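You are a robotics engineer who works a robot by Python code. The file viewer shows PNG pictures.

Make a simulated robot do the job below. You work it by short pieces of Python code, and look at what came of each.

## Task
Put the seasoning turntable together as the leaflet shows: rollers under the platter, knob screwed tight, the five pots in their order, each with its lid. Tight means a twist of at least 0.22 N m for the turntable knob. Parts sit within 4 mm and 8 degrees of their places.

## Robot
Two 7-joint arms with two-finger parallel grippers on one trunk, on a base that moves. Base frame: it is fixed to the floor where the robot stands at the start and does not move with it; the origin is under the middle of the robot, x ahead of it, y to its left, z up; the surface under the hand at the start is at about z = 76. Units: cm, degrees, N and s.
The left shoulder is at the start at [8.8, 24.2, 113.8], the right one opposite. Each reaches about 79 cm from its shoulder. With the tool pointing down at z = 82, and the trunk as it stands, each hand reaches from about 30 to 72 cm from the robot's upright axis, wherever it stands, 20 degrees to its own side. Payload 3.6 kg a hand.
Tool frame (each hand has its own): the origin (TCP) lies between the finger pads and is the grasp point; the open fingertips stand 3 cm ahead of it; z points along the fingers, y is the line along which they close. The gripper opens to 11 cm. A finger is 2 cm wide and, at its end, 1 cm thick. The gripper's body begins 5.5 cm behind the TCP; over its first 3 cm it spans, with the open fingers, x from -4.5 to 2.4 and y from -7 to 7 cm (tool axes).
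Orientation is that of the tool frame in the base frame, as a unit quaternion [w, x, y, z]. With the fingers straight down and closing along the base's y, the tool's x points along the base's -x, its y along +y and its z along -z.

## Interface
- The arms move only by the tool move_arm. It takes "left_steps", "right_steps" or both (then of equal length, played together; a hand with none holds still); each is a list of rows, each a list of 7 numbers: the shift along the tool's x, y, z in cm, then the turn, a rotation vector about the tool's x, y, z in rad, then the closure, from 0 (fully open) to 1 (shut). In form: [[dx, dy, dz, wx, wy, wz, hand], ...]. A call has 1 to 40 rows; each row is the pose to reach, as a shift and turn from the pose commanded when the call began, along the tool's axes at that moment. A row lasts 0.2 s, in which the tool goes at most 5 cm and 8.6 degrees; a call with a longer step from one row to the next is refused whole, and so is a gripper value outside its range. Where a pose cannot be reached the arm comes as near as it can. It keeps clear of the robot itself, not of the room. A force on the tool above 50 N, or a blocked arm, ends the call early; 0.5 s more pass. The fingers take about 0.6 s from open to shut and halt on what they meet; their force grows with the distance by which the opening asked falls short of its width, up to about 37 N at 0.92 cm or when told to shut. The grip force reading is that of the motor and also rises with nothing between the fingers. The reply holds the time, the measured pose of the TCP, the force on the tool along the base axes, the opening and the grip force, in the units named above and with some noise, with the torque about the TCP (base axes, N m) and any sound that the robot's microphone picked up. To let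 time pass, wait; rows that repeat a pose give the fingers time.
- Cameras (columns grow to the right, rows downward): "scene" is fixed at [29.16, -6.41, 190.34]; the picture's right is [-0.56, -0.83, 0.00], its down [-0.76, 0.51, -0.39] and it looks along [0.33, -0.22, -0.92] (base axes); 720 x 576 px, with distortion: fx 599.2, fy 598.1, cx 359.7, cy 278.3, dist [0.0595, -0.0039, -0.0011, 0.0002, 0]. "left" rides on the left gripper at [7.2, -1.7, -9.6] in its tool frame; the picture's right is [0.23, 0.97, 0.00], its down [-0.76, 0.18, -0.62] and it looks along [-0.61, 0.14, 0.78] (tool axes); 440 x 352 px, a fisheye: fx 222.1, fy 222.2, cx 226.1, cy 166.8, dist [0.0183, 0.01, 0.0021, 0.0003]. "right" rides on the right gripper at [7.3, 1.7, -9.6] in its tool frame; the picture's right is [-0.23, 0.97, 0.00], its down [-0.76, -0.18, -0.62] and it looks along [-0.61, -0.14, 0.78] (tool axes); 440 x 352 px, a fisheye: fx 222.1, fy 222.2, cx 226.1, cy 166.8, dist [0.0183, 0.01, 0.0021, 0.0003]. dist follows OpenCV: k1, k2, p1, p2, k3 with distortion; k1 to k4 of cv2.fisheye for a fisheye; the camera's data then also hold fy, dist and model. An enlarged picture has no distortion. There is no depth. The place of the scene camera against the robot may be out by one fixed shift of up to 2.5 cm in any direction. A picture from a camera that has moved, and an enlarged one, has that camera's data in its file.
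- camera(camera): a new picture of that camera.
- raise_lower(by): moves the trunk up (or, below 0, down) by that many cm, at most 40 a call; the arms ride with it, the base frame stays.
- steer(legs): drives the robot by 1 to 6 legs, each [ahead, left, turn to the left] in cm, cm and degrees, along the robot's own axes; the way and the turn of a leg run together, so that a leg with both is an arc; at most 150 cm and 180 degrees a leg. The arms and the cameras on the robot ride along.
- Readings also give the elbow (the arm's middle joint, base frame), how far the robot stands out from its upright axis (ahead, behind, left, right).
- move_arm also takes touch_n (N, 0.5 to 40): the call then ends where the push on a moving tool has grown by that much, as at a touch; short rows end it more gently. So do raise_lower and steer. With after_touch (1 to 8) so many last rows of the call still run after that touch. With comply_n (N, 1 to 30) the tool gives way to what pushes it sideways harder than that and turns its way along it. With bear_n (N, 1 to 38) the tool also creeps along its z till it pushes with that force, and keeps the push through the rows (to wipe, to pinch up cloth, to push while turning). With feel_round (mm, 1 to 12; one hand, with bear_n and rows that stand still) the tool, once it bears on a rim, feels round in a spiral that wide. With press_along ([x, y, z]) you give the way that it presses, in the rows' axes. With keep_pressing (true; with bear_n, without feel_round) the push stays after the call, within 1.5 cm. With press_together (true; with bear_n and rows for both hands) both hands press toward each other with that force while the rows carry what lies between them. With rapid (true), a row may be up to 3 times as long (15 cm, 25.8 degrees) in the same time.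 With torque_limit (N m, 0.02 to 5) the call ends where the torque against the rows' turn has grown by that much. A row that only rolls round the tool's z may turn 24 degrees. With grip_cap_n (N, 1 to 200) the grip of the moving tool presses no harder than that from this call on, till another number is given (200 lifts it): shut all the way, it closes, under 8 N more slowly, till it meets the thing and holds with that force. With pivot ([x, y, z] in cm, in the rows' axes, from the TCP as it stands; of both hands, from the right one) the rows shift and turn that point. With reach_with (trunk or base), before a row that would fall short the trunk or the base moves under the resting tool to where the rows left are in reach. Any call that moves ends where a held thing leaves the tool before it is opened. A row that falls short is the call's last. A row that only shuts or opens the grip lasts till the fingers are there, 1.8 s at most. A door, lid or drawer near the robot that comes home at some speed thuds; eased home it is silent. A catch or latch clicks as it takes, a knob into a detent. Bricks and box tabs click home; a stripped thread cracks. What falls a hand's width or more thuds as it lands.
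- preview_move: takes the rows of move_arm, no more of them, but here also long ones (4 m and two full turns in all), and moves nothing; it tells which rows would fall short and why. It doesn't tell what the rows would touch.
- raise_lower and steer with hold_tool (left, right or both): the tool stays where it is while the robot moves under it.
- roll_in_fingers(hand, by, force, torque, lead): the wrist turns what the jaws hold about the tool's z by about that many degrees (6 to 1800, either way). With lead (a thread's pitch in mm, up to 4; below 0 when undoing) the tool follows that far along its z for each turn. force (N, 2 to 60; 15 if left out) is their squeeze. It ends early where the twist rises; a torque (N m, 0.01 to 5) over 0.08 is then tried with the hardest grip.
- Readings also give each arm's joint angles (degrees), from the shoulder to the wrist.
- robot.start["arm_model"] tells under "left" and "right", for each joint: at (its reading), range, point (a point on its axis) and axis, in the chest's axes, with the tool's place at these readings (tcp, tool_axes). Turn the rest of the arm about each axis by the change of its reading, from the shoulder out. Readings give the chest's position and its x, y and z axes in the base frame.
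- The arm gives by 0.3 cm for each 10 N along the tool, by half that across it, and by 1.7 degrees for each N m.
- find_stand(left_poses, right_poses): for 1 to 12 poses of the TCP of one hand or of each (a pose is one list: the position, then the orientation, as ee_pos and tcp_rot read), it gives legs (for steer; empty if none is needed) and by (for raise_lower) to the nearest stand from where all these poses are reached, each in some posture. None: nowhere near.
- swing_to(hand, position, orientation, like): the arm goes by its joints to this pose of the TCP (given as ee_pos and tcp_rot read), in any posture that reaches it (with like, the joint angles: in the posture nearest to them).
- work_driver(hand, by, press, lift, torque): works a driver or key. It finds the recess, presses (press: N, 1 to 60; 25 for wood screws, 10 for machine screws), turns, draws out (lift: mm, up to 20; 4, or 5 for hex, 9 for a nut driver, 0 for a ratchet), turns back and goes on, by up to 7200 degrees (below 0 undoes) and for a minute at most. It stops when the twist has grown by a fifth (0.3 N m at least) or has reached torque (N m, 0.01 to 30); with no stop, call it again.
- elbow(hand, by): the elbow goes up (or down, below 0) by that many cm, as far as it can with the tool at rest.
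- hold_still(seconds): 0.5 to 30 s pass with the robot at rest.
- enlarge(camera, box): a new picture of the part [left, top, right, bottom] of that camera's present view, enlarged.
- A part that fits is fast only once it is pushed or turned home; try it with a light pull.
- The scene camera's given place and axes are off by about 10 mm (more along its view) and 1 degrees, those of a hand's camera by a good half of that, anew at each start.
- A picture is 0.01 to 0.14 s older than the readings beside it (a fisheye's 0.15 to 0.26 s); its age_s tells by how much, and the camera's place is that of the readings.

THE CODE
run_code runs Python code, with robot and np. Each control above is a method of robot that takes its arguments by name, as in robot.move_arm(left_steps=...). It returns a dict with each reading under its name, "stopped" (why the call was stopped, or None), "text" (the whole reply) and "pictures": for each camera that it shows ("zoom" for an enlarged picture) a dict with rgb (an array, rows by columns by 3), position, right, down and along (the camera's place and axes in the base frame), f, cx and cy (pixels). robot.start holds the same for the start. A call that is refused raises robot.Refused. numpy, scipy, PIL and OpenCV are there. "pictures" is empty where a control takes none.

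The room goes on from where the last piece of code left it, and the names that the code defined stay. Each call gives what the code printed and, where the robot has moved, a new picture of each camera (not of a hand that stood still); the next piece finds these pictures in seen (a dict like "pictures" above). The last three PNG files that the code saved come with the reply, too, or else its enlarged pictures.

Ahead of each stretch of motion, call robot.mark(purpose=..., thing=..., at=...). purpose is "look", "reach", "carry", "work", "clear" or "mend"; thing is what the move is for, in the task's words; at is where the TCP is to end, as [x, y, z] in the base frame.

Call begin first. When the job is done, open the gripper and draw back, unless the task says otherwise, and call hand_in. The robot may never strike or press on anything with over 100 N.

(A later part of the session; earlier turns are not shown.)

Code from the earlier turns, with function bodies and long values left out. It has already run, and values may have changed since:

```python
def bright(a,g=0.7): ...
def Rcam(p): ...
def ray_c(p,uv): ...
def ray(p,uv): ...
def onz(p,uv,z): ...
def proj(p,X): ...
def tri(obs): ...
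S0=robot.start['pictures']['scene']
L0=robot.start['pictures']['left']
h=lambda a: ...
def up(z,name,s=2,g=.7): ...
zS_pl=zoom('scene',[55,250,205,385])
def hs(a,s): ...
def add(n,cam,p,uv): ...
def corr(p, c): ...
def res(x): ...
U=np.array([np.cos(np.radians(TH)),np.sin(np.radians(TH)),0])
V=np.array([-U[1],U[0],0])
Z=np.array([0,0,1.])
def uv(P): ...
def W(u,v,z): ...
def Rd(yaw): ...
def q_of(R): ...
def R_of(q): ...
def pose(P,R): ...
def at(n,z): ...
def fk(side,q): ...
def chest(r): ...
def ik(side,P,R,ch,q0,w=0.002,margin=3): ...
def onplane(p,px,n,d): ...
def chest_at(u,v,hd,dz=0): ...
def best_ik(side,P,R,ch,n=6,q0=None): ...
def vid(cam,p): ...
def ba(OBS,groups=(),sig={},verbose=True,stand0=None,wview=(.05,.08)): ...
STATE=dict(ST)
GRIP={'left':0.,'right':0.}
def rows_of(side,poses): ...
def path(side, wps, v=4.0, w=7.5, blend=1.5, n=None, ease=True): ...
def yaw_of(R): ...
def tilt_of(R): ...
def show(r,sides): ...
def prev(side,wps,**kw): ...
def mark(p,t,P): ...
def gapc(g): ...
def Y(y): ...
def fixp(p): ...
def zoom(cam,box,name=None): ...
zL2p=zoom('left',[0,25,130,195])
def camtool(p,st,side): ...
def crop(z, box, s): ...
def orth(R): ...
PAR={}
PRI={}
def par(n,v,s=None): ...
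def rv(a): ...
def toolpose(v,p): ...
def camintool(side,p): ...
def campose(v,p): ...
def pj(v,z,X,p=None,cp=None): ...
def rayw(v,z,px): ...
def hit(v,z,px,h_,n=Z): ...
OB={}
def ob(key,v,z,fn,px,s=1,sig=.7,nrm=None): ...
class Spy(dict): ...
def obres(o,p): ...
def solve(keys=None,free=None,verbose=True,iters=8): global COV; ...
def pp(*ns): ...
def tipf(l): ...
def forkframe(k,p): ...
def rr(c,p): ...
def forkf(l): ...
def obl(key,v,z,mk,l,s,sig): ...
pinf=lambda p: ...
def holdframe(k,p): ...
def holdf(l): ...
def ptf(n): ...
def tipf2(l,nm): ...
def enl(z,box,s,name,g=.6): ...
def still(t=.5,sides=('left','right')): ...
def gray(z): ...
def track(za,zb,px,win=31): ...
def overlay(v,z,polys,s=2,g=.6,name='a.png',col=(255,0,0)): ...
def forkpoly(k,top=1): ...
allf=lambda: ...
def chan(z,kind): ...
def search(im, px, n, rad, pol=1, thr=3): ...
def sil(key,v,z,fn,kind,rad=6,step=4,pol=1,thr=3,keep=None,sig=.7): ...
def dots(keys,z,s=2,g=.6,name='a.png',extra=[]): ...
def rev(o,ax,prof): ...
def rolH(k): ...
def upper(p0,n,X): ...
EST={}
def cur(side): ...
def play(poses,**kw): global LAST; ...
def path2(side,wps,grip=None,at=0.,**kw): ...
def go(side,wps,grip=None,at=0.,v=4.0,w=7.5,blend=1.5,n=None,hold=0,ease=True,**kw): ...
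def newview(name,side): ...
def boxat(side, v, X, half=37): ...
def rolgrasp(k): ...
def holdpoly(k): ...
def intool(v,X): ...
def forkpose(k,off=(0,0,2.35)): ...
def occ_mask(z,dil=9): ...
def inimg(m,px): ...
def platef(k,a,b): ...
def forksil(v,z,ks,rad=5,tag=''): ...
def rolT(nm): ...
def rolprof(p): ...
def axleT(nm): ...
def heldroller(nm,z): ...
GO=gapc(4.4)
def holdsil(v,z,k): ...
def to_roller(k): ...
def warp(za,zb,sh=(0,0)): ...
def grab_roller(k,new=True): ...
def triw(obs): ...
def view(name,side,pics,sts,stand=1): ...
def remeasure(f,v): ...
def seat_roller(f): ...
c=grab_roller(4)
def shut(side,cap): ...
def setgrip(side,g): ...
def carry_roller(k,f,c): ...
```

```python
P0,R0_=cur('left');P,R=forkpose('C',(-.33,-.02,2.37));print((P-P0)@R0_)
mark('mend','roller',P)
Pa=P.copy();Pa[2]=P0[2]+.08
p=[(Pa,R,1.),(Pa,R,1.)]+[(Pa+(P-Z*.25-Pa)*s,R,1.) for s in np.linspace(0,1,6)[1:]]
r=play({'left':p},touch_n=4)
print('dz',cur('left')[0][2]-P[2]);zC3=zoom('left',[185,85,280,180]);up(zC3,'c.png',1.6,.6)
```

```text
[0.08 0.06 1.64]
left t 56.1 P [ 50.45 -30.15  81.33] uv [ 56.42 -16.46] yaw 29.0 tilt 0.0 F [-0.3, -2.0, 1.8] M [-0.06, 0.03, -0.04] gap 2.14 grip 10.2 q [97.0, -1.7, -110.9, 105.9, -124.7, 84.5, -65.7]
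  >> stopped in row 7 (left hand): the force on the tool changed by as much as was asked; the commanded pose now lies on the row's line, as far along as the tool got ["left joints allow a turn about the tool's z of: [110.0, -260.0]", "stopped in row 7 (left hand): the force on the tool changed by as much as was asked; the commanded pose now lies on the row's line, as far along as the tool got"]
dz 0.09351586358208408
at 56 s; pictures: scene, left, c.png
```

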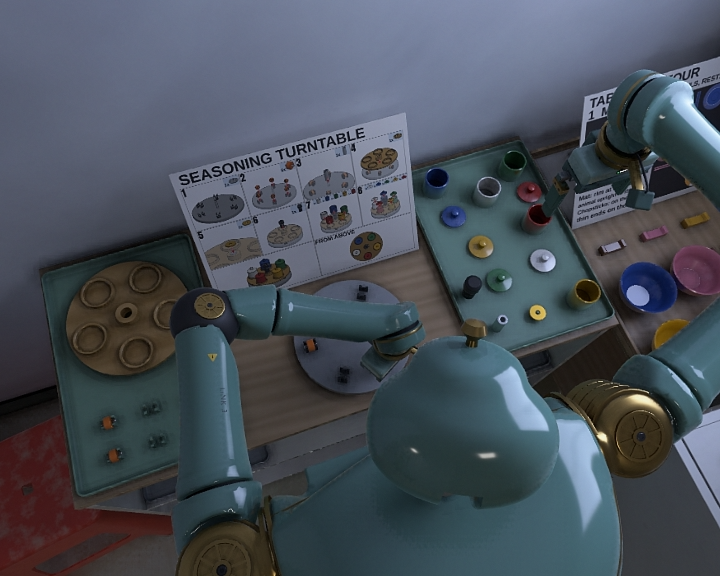

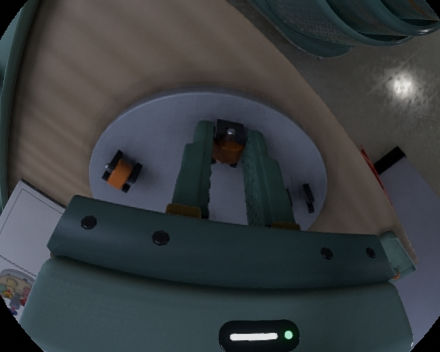

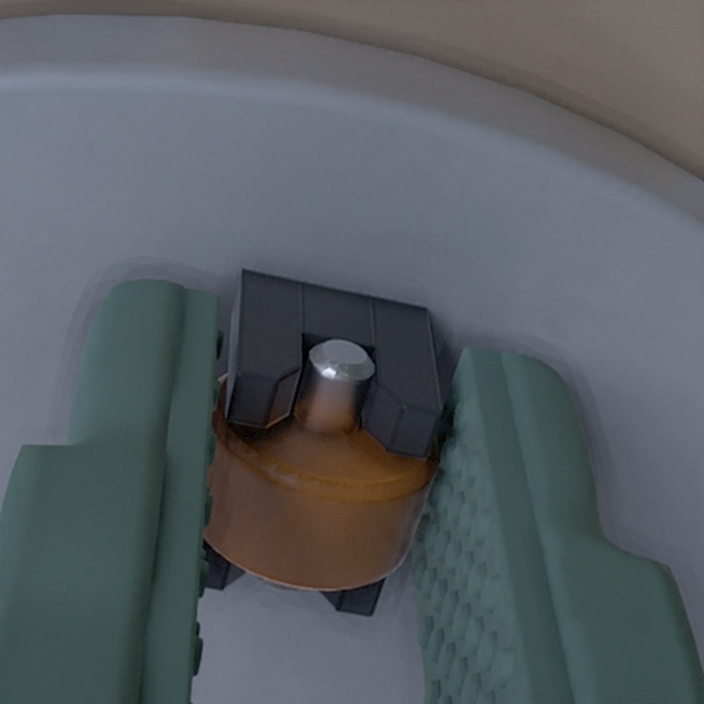

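```python
def to_roller(k):
    P0,R0_=cur('left');P,R=rolgrasp(k)
    mark('clear','roller',P0+Z*3)
    e=EST.get('left');setgrip('left',GO)
    mark('reach','roller',P)
    P0,R0_=cur('left');top=max(P0[2]+5,88.5 if (P0@V)<-6 else 0)
    a=P0+(P-P0)*.12;a[2]=top;b=P+(P0-P)*.15;b[2]=86
    go('left',[(P0+Z*3.2,R0_),(a,R0_),(b,R),(P+Z*3.2,R),(P,R)],v=3.6,blend=.9,hold=1)
    print('off',uv(cur('left')[0]-P))
def carry_roller(k,f,c):
    if abs(c[1])>.15:
        P0,R0_=cur('left');mark('reach','roller',P0);go('left',[(P0+R0_@[c[0],c[1],0],R0_)]);c=np.array([0,0,c[2]])
    r=shut('left',10)
    assert 1.9<r['left_finger_gap']<2.3
    P,R=forkpose(f,(c[0],0,c[2]));mark('carry','roller',P)
    P0,R0_=cur('left');top=88.8 if f in 'ABC' else 86.8
    a=P0+(P-P0)*.15;a[2]=top-1.5;b=P+(P0-P)*(.08 if f in 'ABC' else .15);b[2]=top
    go('left',[(P0+Z*3.2,R0_),(a,R0_),(b,R),(P+Z*4.5,R),(P+Z*2.4,R)],v=3.6,blend=.9,hold=2)
    v=f+'1';newview(v,'left');z=zoom('left',boxat('left',v,P-Z*.5,48));nm='h'+f
    for rad in(14,5):
        ks=forksil(v,z,f,rad);solve(ks,['v_'+v],verbose=False)
    par(nm,[c[0],0,c[2],0,0],[.2,.03,.03,.5,.7]);heldroller(nm,z)
    print('view',PAR['v_'+v],'held',PAR[nm],'rms',[round(float(np.std(obres(OB[k],PAR))),1) for k in ks+[nm+'s']])
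    dots(ks+[nm+'s'],z,2,name='b.png',extra=[('left',axleT(nm)(PAR)[-72:]),('left',axleT(nm)(PAR)[:72])])
    PAR[nm][:2]+=[-.05,.03]
    print('to go (tool)',(forkpose(f,PAR[nm][:3])[0]-cur('left')[0])@R)
def seat_roller(f):
    P,R=forkpose(f,PAR['h'+f][:3]);mark('carry','roller',P);Pa=P+Z*2.2
    p=[(Pa,R,1.),(Pa-Z*.15,R,1.)]+[(Pa-Z*.15+(P-Z*.1-Pa)*s,R,1.) for s in np.linspace(0,1,7)[1:]]
    r=play({'left':p},touch_n=4)
    dz=cur('left')[0][2]-P[2];print('dz',round(dz,2))
    z=zoom('left',[185,85,280,180]);up(z,'c.png',1.6,.6)
    return dz
to_roller(0);c=grab_roller(0)
assert abs(c[0])<.5 and abs(c[1])<.6 and abs(c[2]-2.3)<.35
P,R=forkpose('A');prev('left',[(cur('left')[0]+Z*7,None),(P+Z*8,R),(P,R)])
P,R=forkpose('D');prev('left',[(cur('left')[0]+Z*7,None),(P+Z*8,R),(P,R)])
```

```text
left t 56.6 P [ 50.5 -30.1  81.3] uv [ 56.46 -16.4 ] yaw 29.0 tilt 0.0 F [-0.3, -0.4, 0.4] M [0.02, 0.0, -0.01] gap 4.41 grip 0.0 q [96.9, -1.5, -111.0, 105.9, -124.7, 84.5, -65.9]
  >> None ["left joints allow a turn about the tool's z of: [110.0, -260.0]"]
left t 60.8 P [69.12 17.65 80.07] uv [62.44 34.5 ] yaw 90.4 tilt 0.2 F [0.1, 0.1, 0.8] M [0.01, 0.0, 0.0] gap 4.41 grip 0.0 q [103.2, 82.1, -119.4, 108.7, -120.3, 75.4, -82.5]
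  >> None ["left joints allow a turn about the tool's z of: [90.0, -250.0]"]
off [-0.04  0.13  0.01]
roller in tool [ 0.02 -0.06  2.39] [-0.09 -0.04  0.01 -0.03 -0.02  0.  ] rms 0.7890212805527899
every row is in reach
every row is in reach
at 61 s; pictures: scene, left, a.png
```

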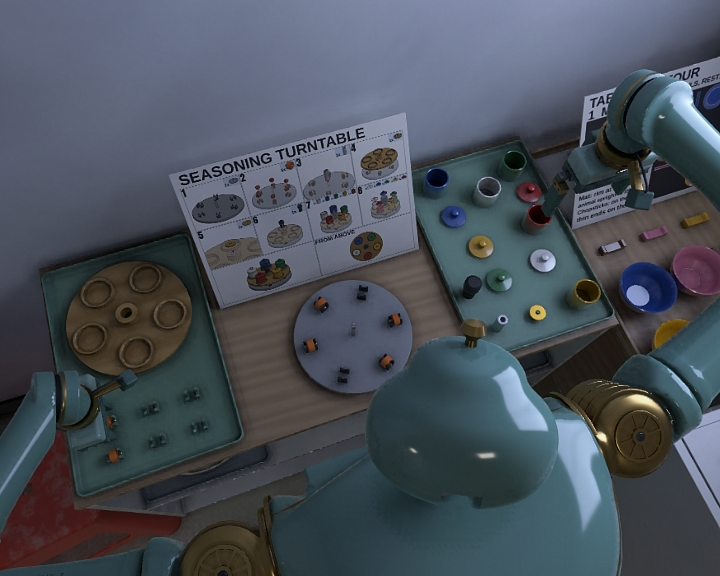

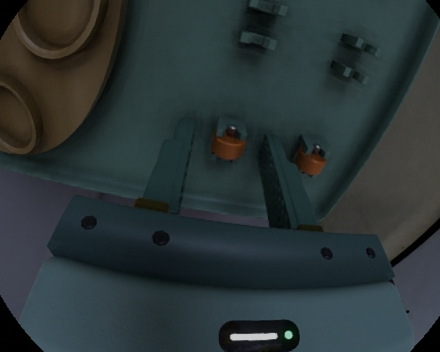

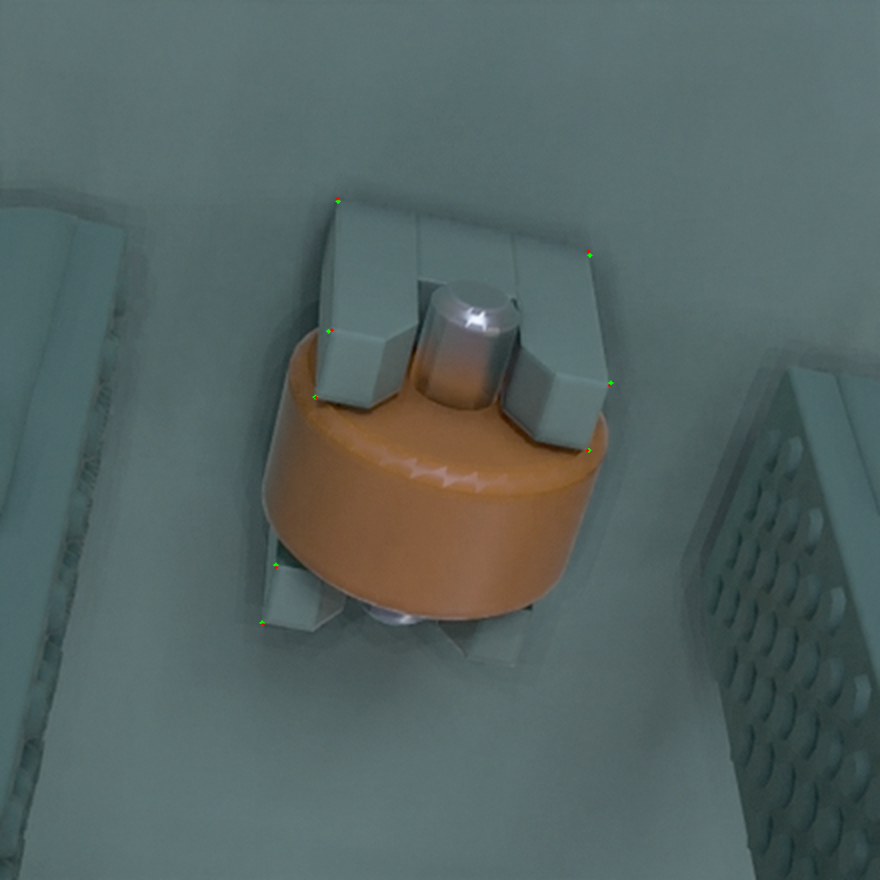

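```python
def fullcam(v,base):
    P,R=campose(v,PAR);p=dict(base);p['position']=P;p['right'],p['down'],p['along']=R.T;return p
Sc=fullcam('S',S0);L1c=fullcam('L1',L0)
for a,b in [((366,246),(180,150)),((284,236),(241,195)),((386,205),(151,181)),((268,276),(263,165))]:
    X,e=tri([(Sc,a),(L1c,b)]);print(uv(X),np.round(e,2))
```

```text
[ 79.7  -20.38  80.97] [0.11 0.11]
[83.54 -5.26 87.89] [0.24 0.24]
[ 82.86 -25.11  89.28] [0.04 0.04]
[80.22 -0.17 79.83] [0.17 0.17]
at 61 s; pictures: none, as the robot has not moved
```

```python
carry_roller(0,'A',c)
```

```text
left t 62.9 P [69.08 17.58 80.1 ] uv [62.42 34.43] yaw 90.4 tilt 0.1 F [0.5, 0.3, 0.1] M [0.0, 0.04, 0.02] gap 2.14 grip 9.4 q [103.1, 82.0, -119.1, 108.6, -120.2, 75.8, -82.6]
  >> None ["left joints allow a turn about the tool's z of: [90.0, -250.0]"]
left t 67.2 P [ 64.94 -34.15  83.65] uv [ 71.45 -16.68] yaw 148.9 tilt 0.3 F [-0.2, -0.7, -0.4] M [-0.04, 0.02, 0.03] gap 2.14 grip 10.1 q [93.4, -1.2, -99.9, 76.0, -123.9, 94.4, 18.6]
  >> None ["left joints allow a turn about the tool's z of: [190.0, -170.0]"]
view [-0.1  -0.1   0.04  0.02 -0.03  0.01] held [ 0.04 -0.04  2.4   0.35  0.09] rms [0.6, 2.0, 0.3]
to go (tool) [-0.09 -0.04  2.41]
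at 67 s; pictures: scene, left, b.png
```

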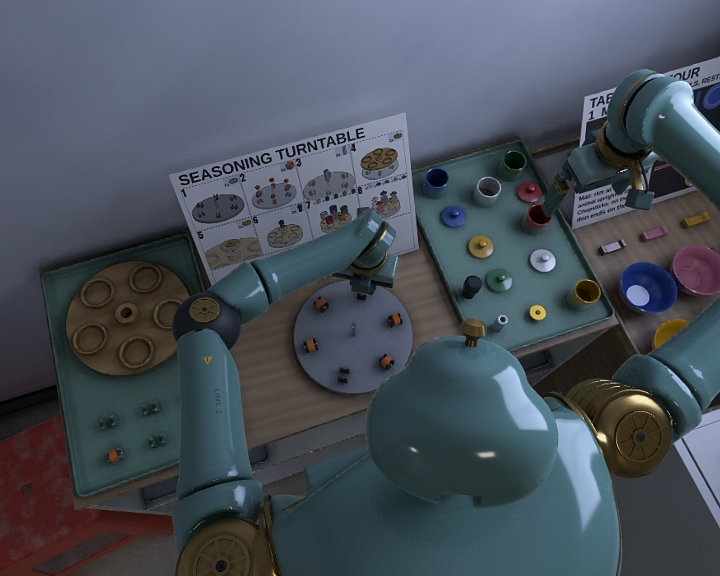

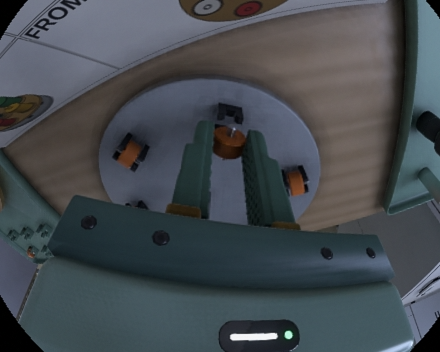

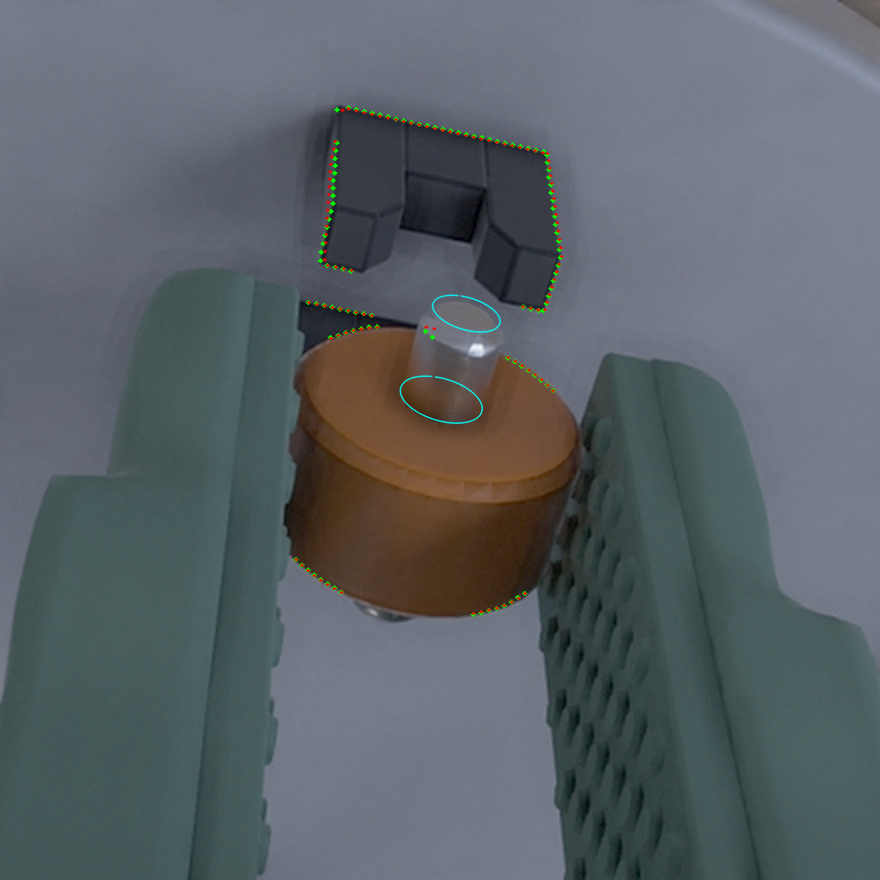

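```python
dz=seat_roller('A')
```

```text
left t 69.5 P [ 64.96 -34.12  81.4 ] uv [ 71.46 -16.64] yaw 148.8 tilt 0.4 F [-0.3, 0.3, -0.4] M [0.01, 0.03, -0.02] gap 2.14 grip 9.5 q [90.9, -1.3, -100.7, 74.5, -124.6, 91.9, 18.8]
  >> stopped in row 8 (left hand): the force on the tool changed by as much as was asked; the commanded pose now lies on the row's line, as far along as the tool got ["left joints allow a turn about the tool's z of: [190.0, -170.0]", "stopped in row 8 (left hand): the force on the tool changed by as much as was asked; the commanded pose now lies on the row's line, as far along as the tool got"]
dz 0.13
at 69 s; pictures: scene, left, c.png
```

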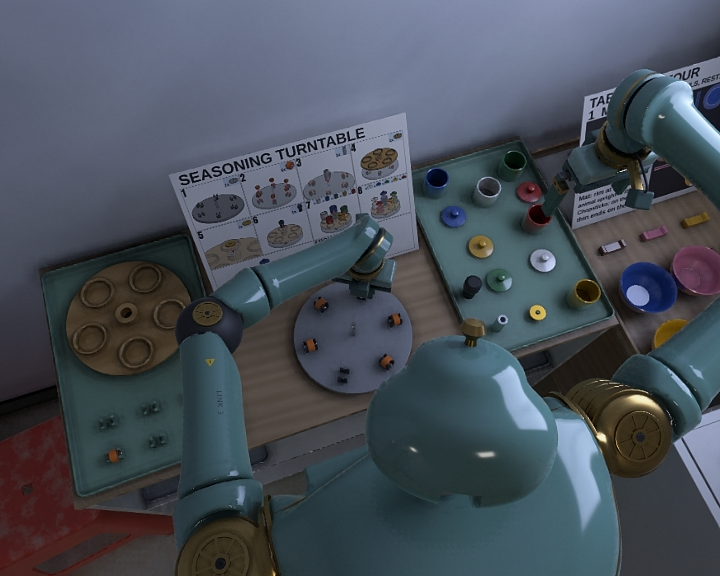

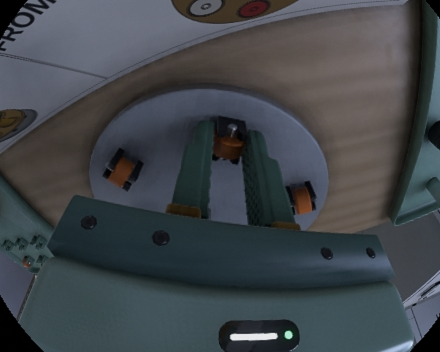

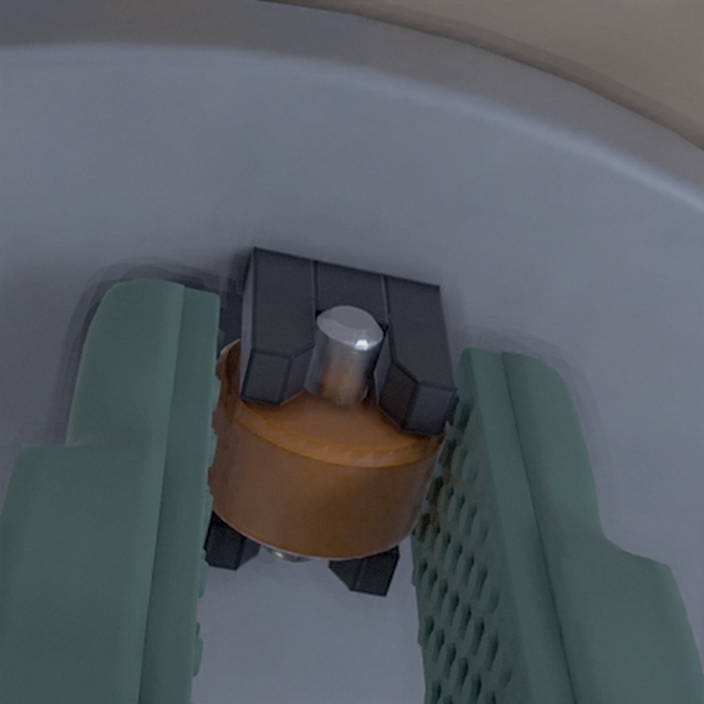

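```python
P,R=rolgrasp(3);prev('left',[(cur('left')[0]+Z*7,None),(P+Z*6,R),(P,R)])
to_roller(3);c=grab_roller(3)
assert abs(c[0])<.5 and abs(c[1])<.6 and abs(c[2]-2.3)<.35
carry_roller(3,'D',c)
```

```text
every row is in reach
left t 70.3 P [ 64.92 -34.1   81.4 ] uv [ 71.42 -16.63] yaw 148.8 tilt 0.4 F [-0.3, 0.1, 0.4] M [0.0, 0.01, 0.02] gap 4.44 grip 0.0 q [90.9, -1.2, -100.7, 74.7, -124.6, 92.0, 18.9]
  >> None ["left joints allow a turn about the tool's z of: [190.0, -170.0]"]
left t 74.7 P [62.97 19.14 80.03] uv [56.11 34.39] yaw 90.6 tilt 0.2 F [-0.5, 0.1, 0.3] M [-0.01, 0.0, -0.01] gap 4.44 grip 0.0 q [105.1, 93.5, -122.7, 120.4, -127.8, 77.3, -80.9]
  >> None ["left joints allow a turn about the tool's z of: [90.0, -250.0]"]
off [-0.38  0.07 -0.03]
roller in tool [-0.07 -0.4   2.32] [-0.05 -0.    0.05 -0.02 -0.01  0.02] rms 0.8120570559763388
left t 75.2 P [63.57 18.95 80.11] uv [56.74 34.36] yaw 90.6 tilt 0.2 F [-0.2, 0.2, 0.6] M [0.03, -0.02, 0.01] gap 4.44 grip 0.1 q [105.2, 92.7, -122.5, 119.6, -127.2, 77.4, -81.1]
  >> None ["left joints allow a turn about the tool's z of: [90.0, -250.0]"]
left t 77.1 P [63.39 19.15 80.2 ] uv [56.52 34.51] yaw 90.6 tilt 0.0 F [-1.7, 1.8, 0.9] M [0.04, 0.05, 0.0] gap 2.1 grip 10.4 q [105.0, 92.8, -122.3, 119.4, -127.0, 77.4, -81.4]
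  >> None ["left joints allow a turn about the tool's z of: [90.0, -250.0]"]
left t 80.7 P [ 53.05 -22.21  83.64] uv [56.94 -8.12] yaw 148.5 tilt 0.2 F [-0.9, -0.7, 0.4] M [-0.02, 0.03, -0.01] gap 2.1 grip 9.3 q [90.0, 17.0, -101.1, 120.9, -137.9, 100.6, 43.0]
  >> None ["left joints allow a turn about the tool's z of: [240.0, -150.0]"]
view [ 0.08 -0.02  0.08  0.03  0.05 -0.06] held [ 0.11 -0.05  2.37  0.26  1.46] rms [3.8, 0.6, 0.7]
to go (tool) [-0.34 -0.06  2.39]
at 81 s; pictures: scene, left, a.png, b.png
```

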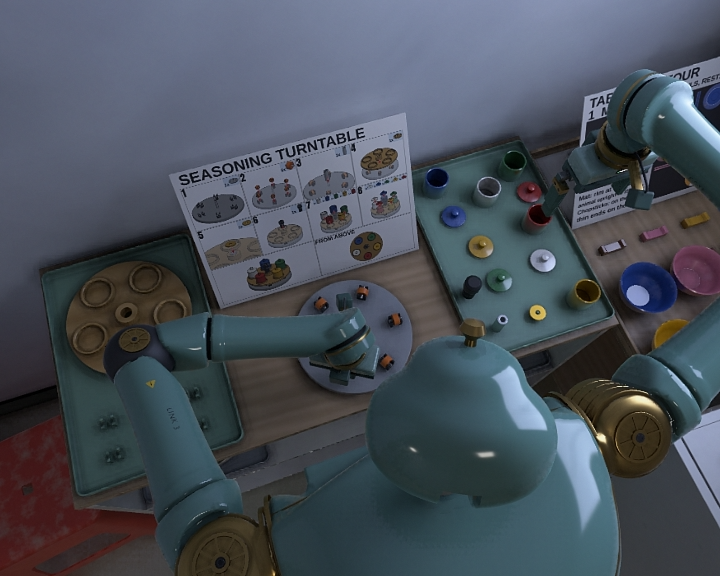

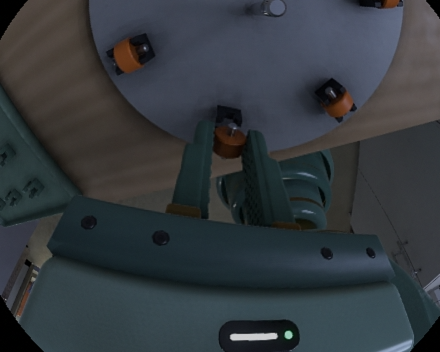

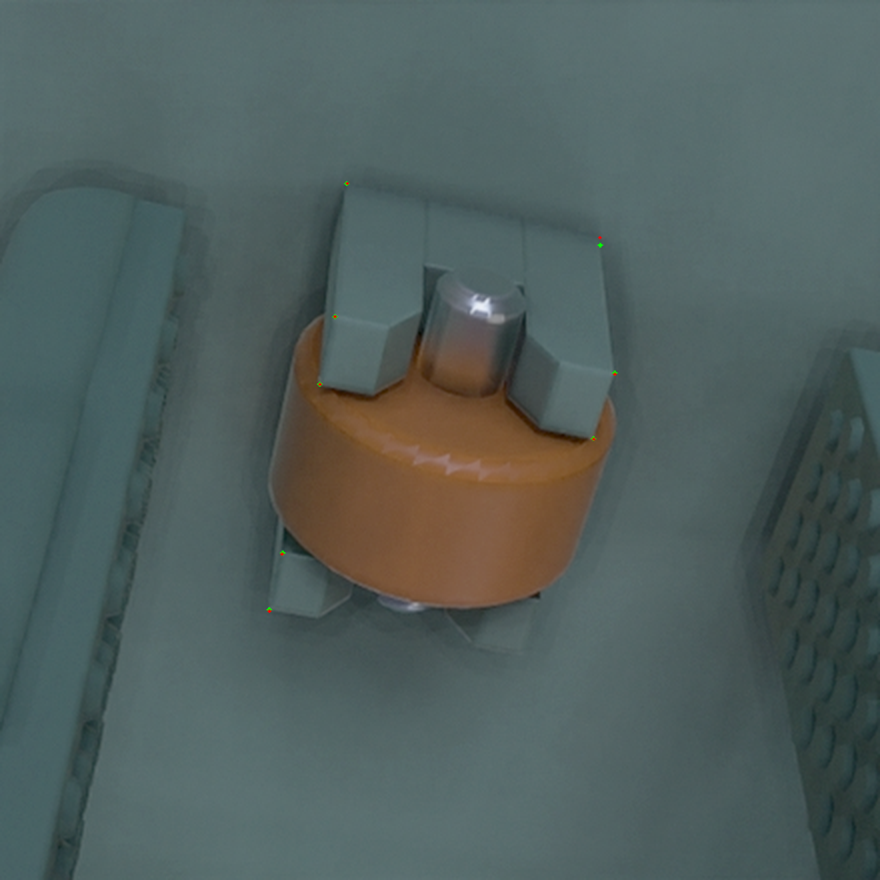

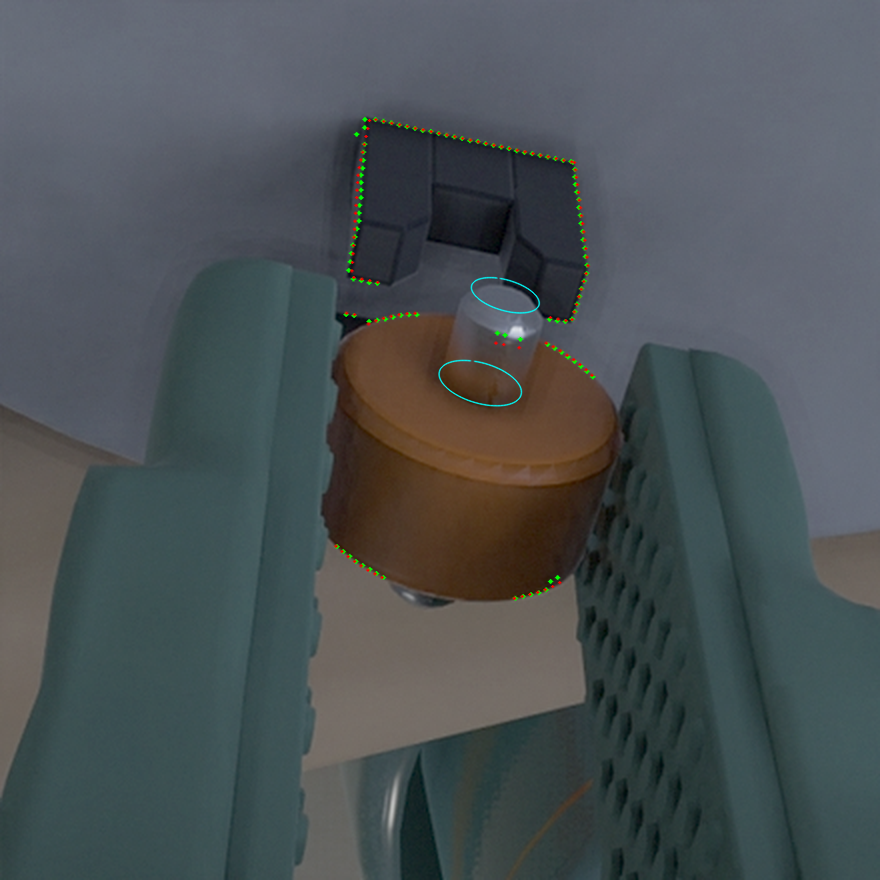

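```python
zD1p=zoom('left',[235,0,305,70]);up(zD1p,'a.png',2,.6)
dz=seat_roller('D')
```

```text
left t 82.9 P [ 52.86 -21.88  81.43] uv [56.67 -7.85] yaw 149.1 tilt 0.4 F [1.6, -0.4, 0.6] M [-0.02, -0.01, 0.0] gap 2.1 grip 9.9 q [87.7, 17.2, -103.2, 120.3, -140.9, 98.8, 44.5]
  >> stopped in row 8 (left hand): the force on the tool changed by as much as was asked; the commanded pose now lies on the row's line, as far along as the tool got ["left joints allow a turn about the tool's z of: [240.0, -150.0]", "stopped in row 8 (left hand): the force on the tool changed by as much as was asked; the commanded pose now lies on the row's line, as far along as the tool got"]
dz 0.19
at 83 s; pictures: scene, left, a.png, c.png
```

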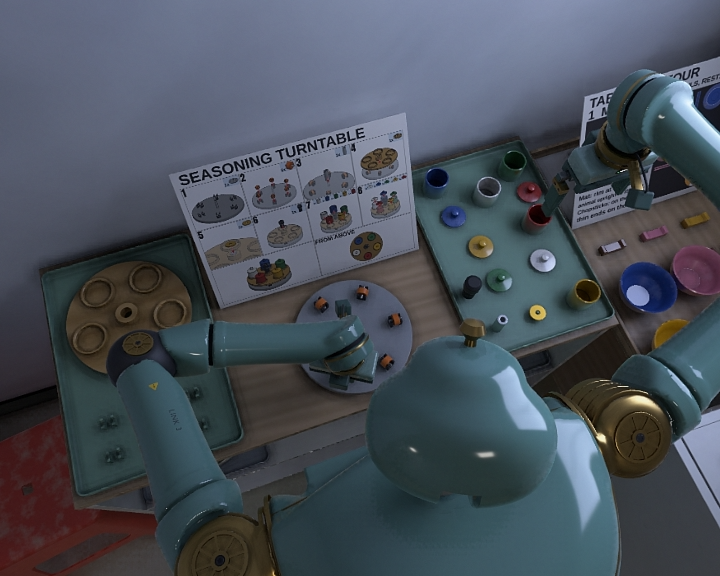

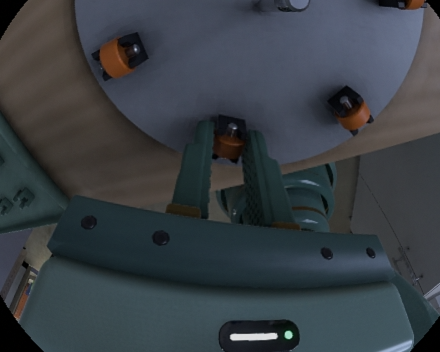

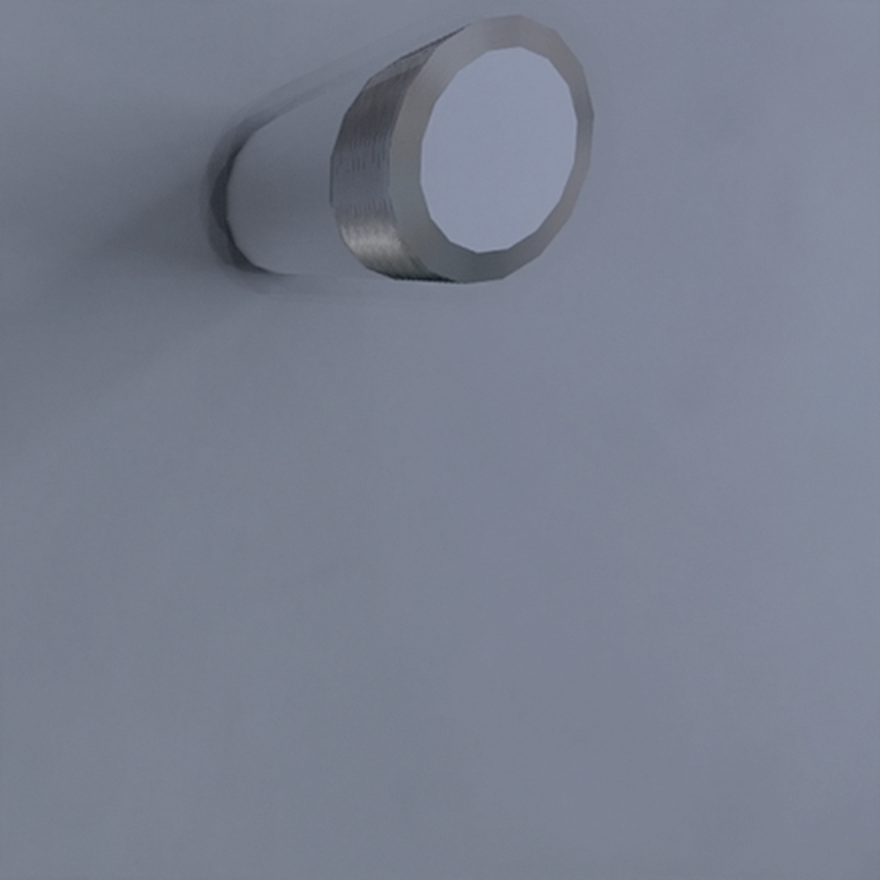

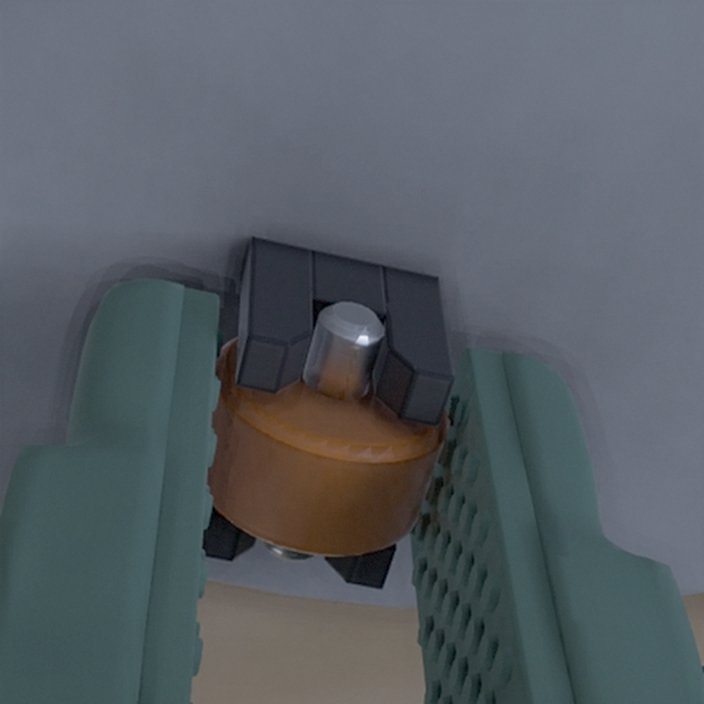

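```python
ob('pinD1','D1',zD1p,pinf,[(499,149)],2,2)
par('plat',[85.5,6,77.2,170.]);par('psh',[7.8,.7,1.6,2.0,1.05,11.5])   # ring circle, ring height, hub height, hub radius, bore, rim radius
def ringc(k,p,nm='plat'):
    c=p[nm];a=np.radians(c[3]+72*k);return c[:3]+p['psh'][0]*np.array([np.cos(a),np.sin(a),0])+Z*p['psh'][1]
def platpts(p): return np.array([p['plat'][:3]+Z*p['psh'][2]]+[ringc(k,p) for k in range(5)])
ob('plS','S',zS_pl,platpts,[(513,402),(576,654),(787,408),(634,182),(329,274),(285,566)],1.5,1.5)
ob('plL2','L2',zL2p,platpts,[(313,722),(489,738),(296,560),(100,582),(247,760),(435,820)],2,2)
PRI['psh']=(PAR['psh'].copy(),np.array([1,.3,.5,.5,.5,1]))
def allkeys(): return [k for k in OB if not (k[0]=='h' and k[-1]=='s')]
solve(allkeys());pp('plat','psh','disc','pin','sleeve','washer','knob','potz','lidz','right','scene')
def circ(o,r_): return rev(np.array(o,float),Z,[(r_,0)])
def closed(X): return np.vstack([X,X[:1]])
c=PAR['plat'][:3]
overlay('S',zS_pl,[closed(circ(ringc(k,PAR),r_)) for k in range(5) for r_ in(2.65,3.)]+[closed(circ(c+Z*PAR['psh'][2],r_)) for r_ in(2,1.05)]+[closed(circ(c,11.5)),closed(circ(c,2))],1.7)
```

```text
rms>1.5: {'pot_rR0328': 2.0, 'lid_bR0328': 1.6, 'knobS896': 2.1, 'fsC1C1': 1.9, 'fsA1A1': 2.1, 'fsD1D0': 5.8}
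plat [85.092, 5.676, 78.961, 165.865] +- [0.09, 0.05, 0.3, 0.22]
psh [7.781, 0.697, 1.61, 2.0, 1.05, 11.5] +- [0.03, 0.26, 0.27, 0.5, 0.5, 1.0]
disc [58.898, -28.031, 77.606, 14.199, 8.486] +- [0.03, 0.03, 0.06, 0.05, 0.01]
pin [6.359] +- [0.04]
sleeve [44.91, -52.535, 81.425] +- [0.05, 0.05, 0.11]
washer [42.778, -60.744, 77.755] +- [0.06, 0.07, 0.13]
knob [53.835, -52.514, 81.75] +- [0.06, 0.06, 0.11]
potz [81.153] +- [0.11]
lidz [78.88] +- [0.12]
right [-0.673, 0.337, 0.374, -0.19, 0.052, -0.441] +- [0.03, 0.04, 0.05, 0.1, 0.1, 0.09]
scene [0.312, -0.987, 2.396, -0.333, 1.125, -0.567] +- [0.15, 0.18, 0.09, 0.09, 0.07, 0.05]
at 83 s; pictures: a.png
```

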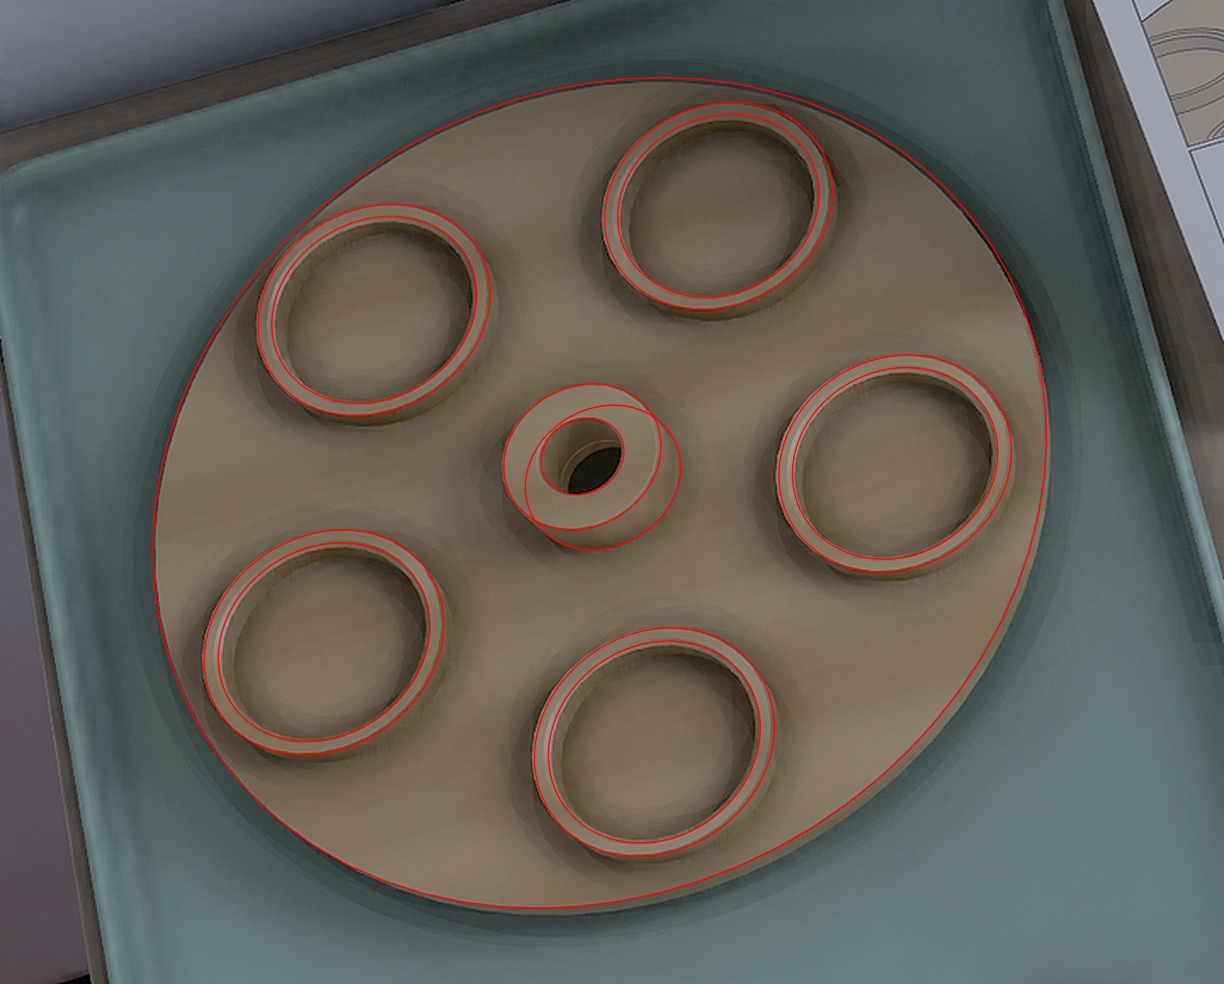

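```python
def go2(L,Rr,hold=0,**kw):
    # L, Rr: dict(wps=..., grip=..., at=..., v=..., blend=...)
    f=lambda s,d,n=None:path2(s,d['wps'],d.get('grip'),d.get('at',0.),v=d.get('v',3.8),blend=d.get('blend',1.2),n=n)
    n=max(len(f('left',L)),len(f('right',Rr)));a=f('left',L,n);b=f('right',Rr,n)
    return play({'left':a+[a[-1]]*hold,'right':b+[b[-1]]*hold},**kw)
OB.pop('fsD1D0',None)
P0,R0_=cur('left');mark('clear','roller',P0+Z*3);setgrip('left',GO)
hub=PAR['plat'][:3]+Z*PAR['psh'][2];sl=PAR['sleeve'].copy()
Lw=[(P0+Z*3.5,R0_),(P0+Z*9+V*6,R0_),(hub+Z*9.5-U*3-V*5,Y(45)),(hub+Z*7.5,Y(45))]
Rw=[(sl+Z*11,Y(0)),(sl+Z*6.5,Y(0))]
prev('left',Lw+[(hub+Z*1.5,Y(45))]);prev('right',Rw+[(sl+Z*1,Y(0))])
mark('reach','sleeve and platter',Rw[-1][0])
r=go2(dict(wps=Lw,grip=gapc(6),at=.5),dict(wps=Rw,grip=gapc(4.4),at=.2),hold=2)
newview('P1','left');newview('Sl1','right')
zP1=zoom('left',boxat('left','P1',hub,45));zSl1=zoom('right',boxat('right','Sl1',sl-Z*2,45))
overlay('P1',zP1,[closed(circ(hub,r_)) for r_ in(2,1.05)]+[closed(circ(hub-Z*1.8,2))],2)
overlay('Sl1',zSl1,[closed(circ(sl,r_)) for r_ in(1,.5)]+[closed(circ(sl-Z*5,1))],2,name='b.png')
zz=zoom('scene',[288,275,418,400]);up(zz,'c.png',1.4,.6)
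```

```text
left t 83.5 P [ 52.83 -21.87  81.43] uv [56.64 -7.85] yaw 149.1 tilt 0.4 F [-0.1, -0.2, 0.6] M [-0.04, -0.01, -0.01] gap 4.42 grip 0.2 q [87.7, 17.3, -103.2, 120.3, -140.8, 98.8, 44.5]
  >> None ["left joints allow a turn about the tool's z of: [240.0, -150.0]"]
every row is in reach
every row is in reach
left t 88.0 P [85.29  5.61 88.02] uv [81.12 26.93] yaw 45.0 tilt 0.5 F [0.0, 0.0, 0.3] M [0.04, 0.01, -0.01] gap 6.07 grip 0.1 q [108.0, 48.2, -114.6, 73.7, -104.5, 86.5, -137.7]
right t 88.0 P [ 44.67 -52.51  88.03] uv [ 56.46 -39.55] yaw 0.0 tilt 0.1 F [0.2, -0.1, -0.2] M [0.01, 0.0, 0.03] gap 4.41 grip 0.0 q [91.7, 76.2, -95.8, 140.9, 107.3, -99.1, 96.4]
  >> None ["left joints allow a turn about the tool's z of: [30.0, -330.0]", "right joints allow a turn about the tool's z of: [70.0, -270.0]"]
at 88 s; pictures: scene, right, left, a.png, b.png, c.png
```

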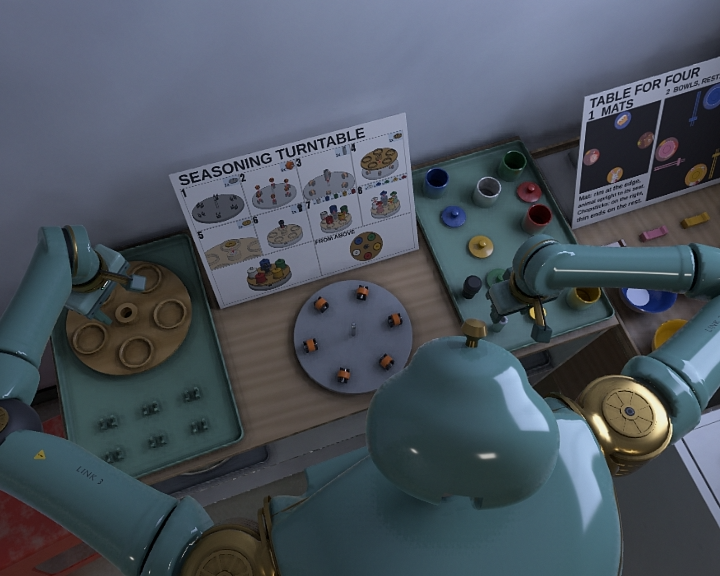

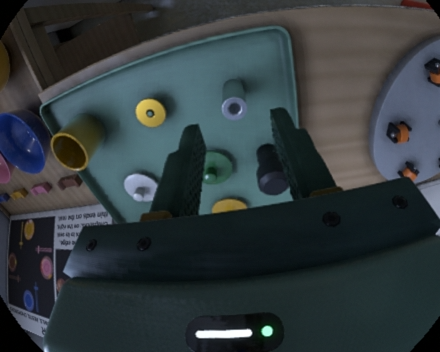

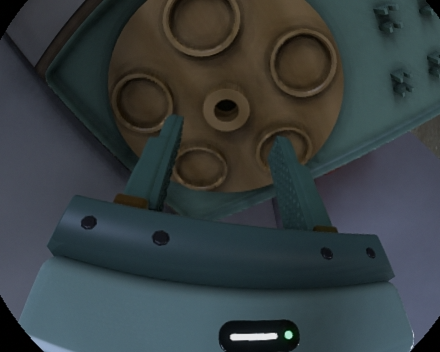

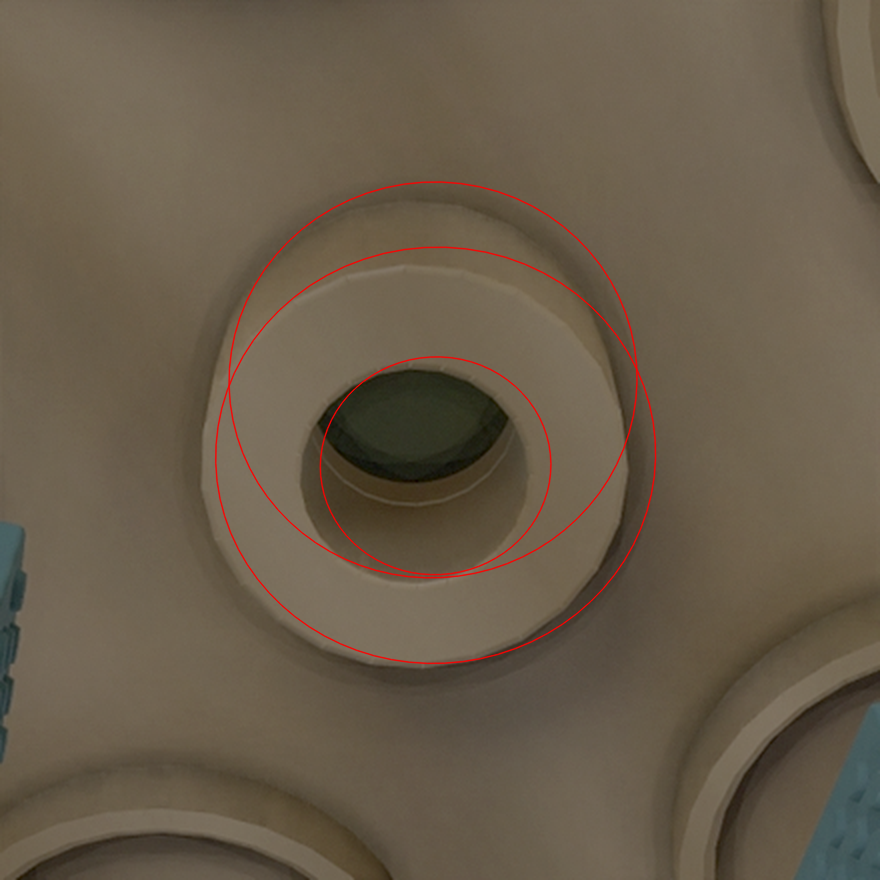

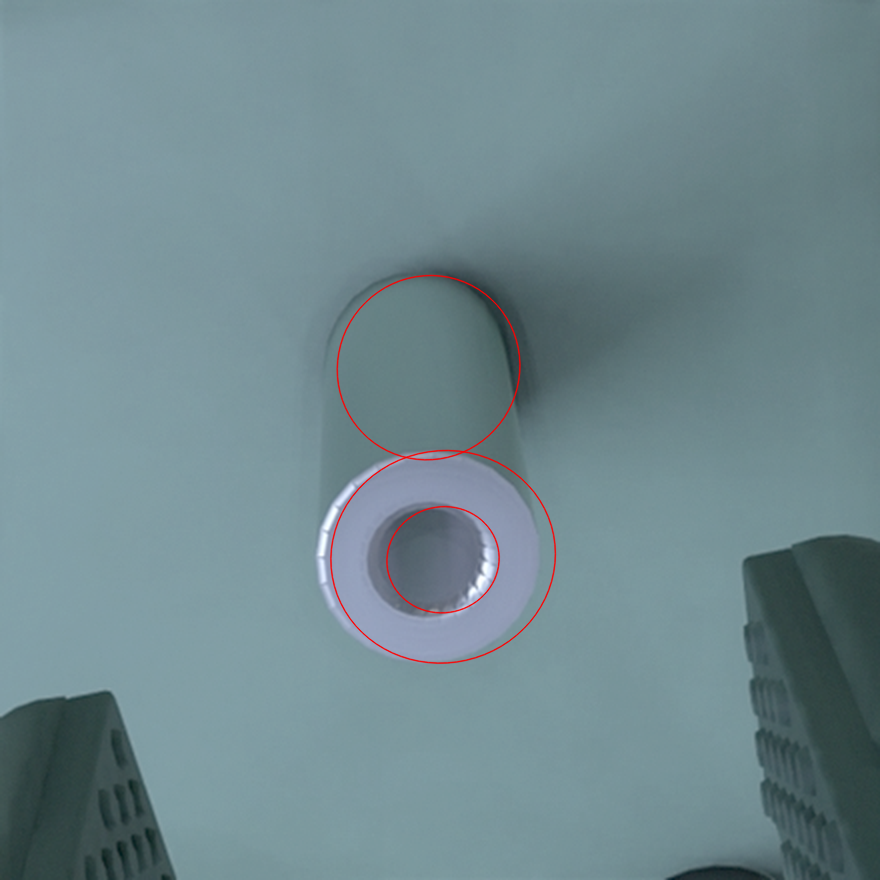

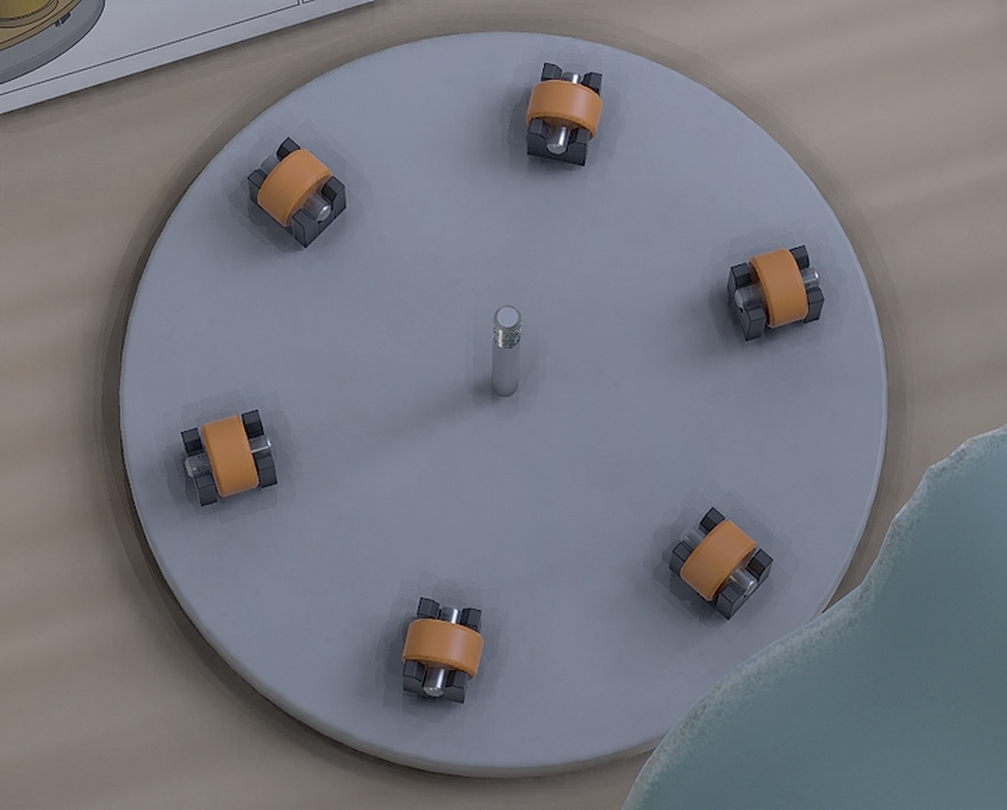

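```python
zr1=zoom('right',[170,95,310,200]);up(zr1,'a.png',2.5,.6)
zr2=zoom('right',[115,80,185,150]);up(zr2,'b.png',1.6,.6)
zr3=zoom('right',[235,135,305,205]);up(zr3,'c.png',1.6,.5)
zr4=zoom('right',[370,50,440,190])
```

```text
at 88 s; pictures: a.png, b.png, c.png
```

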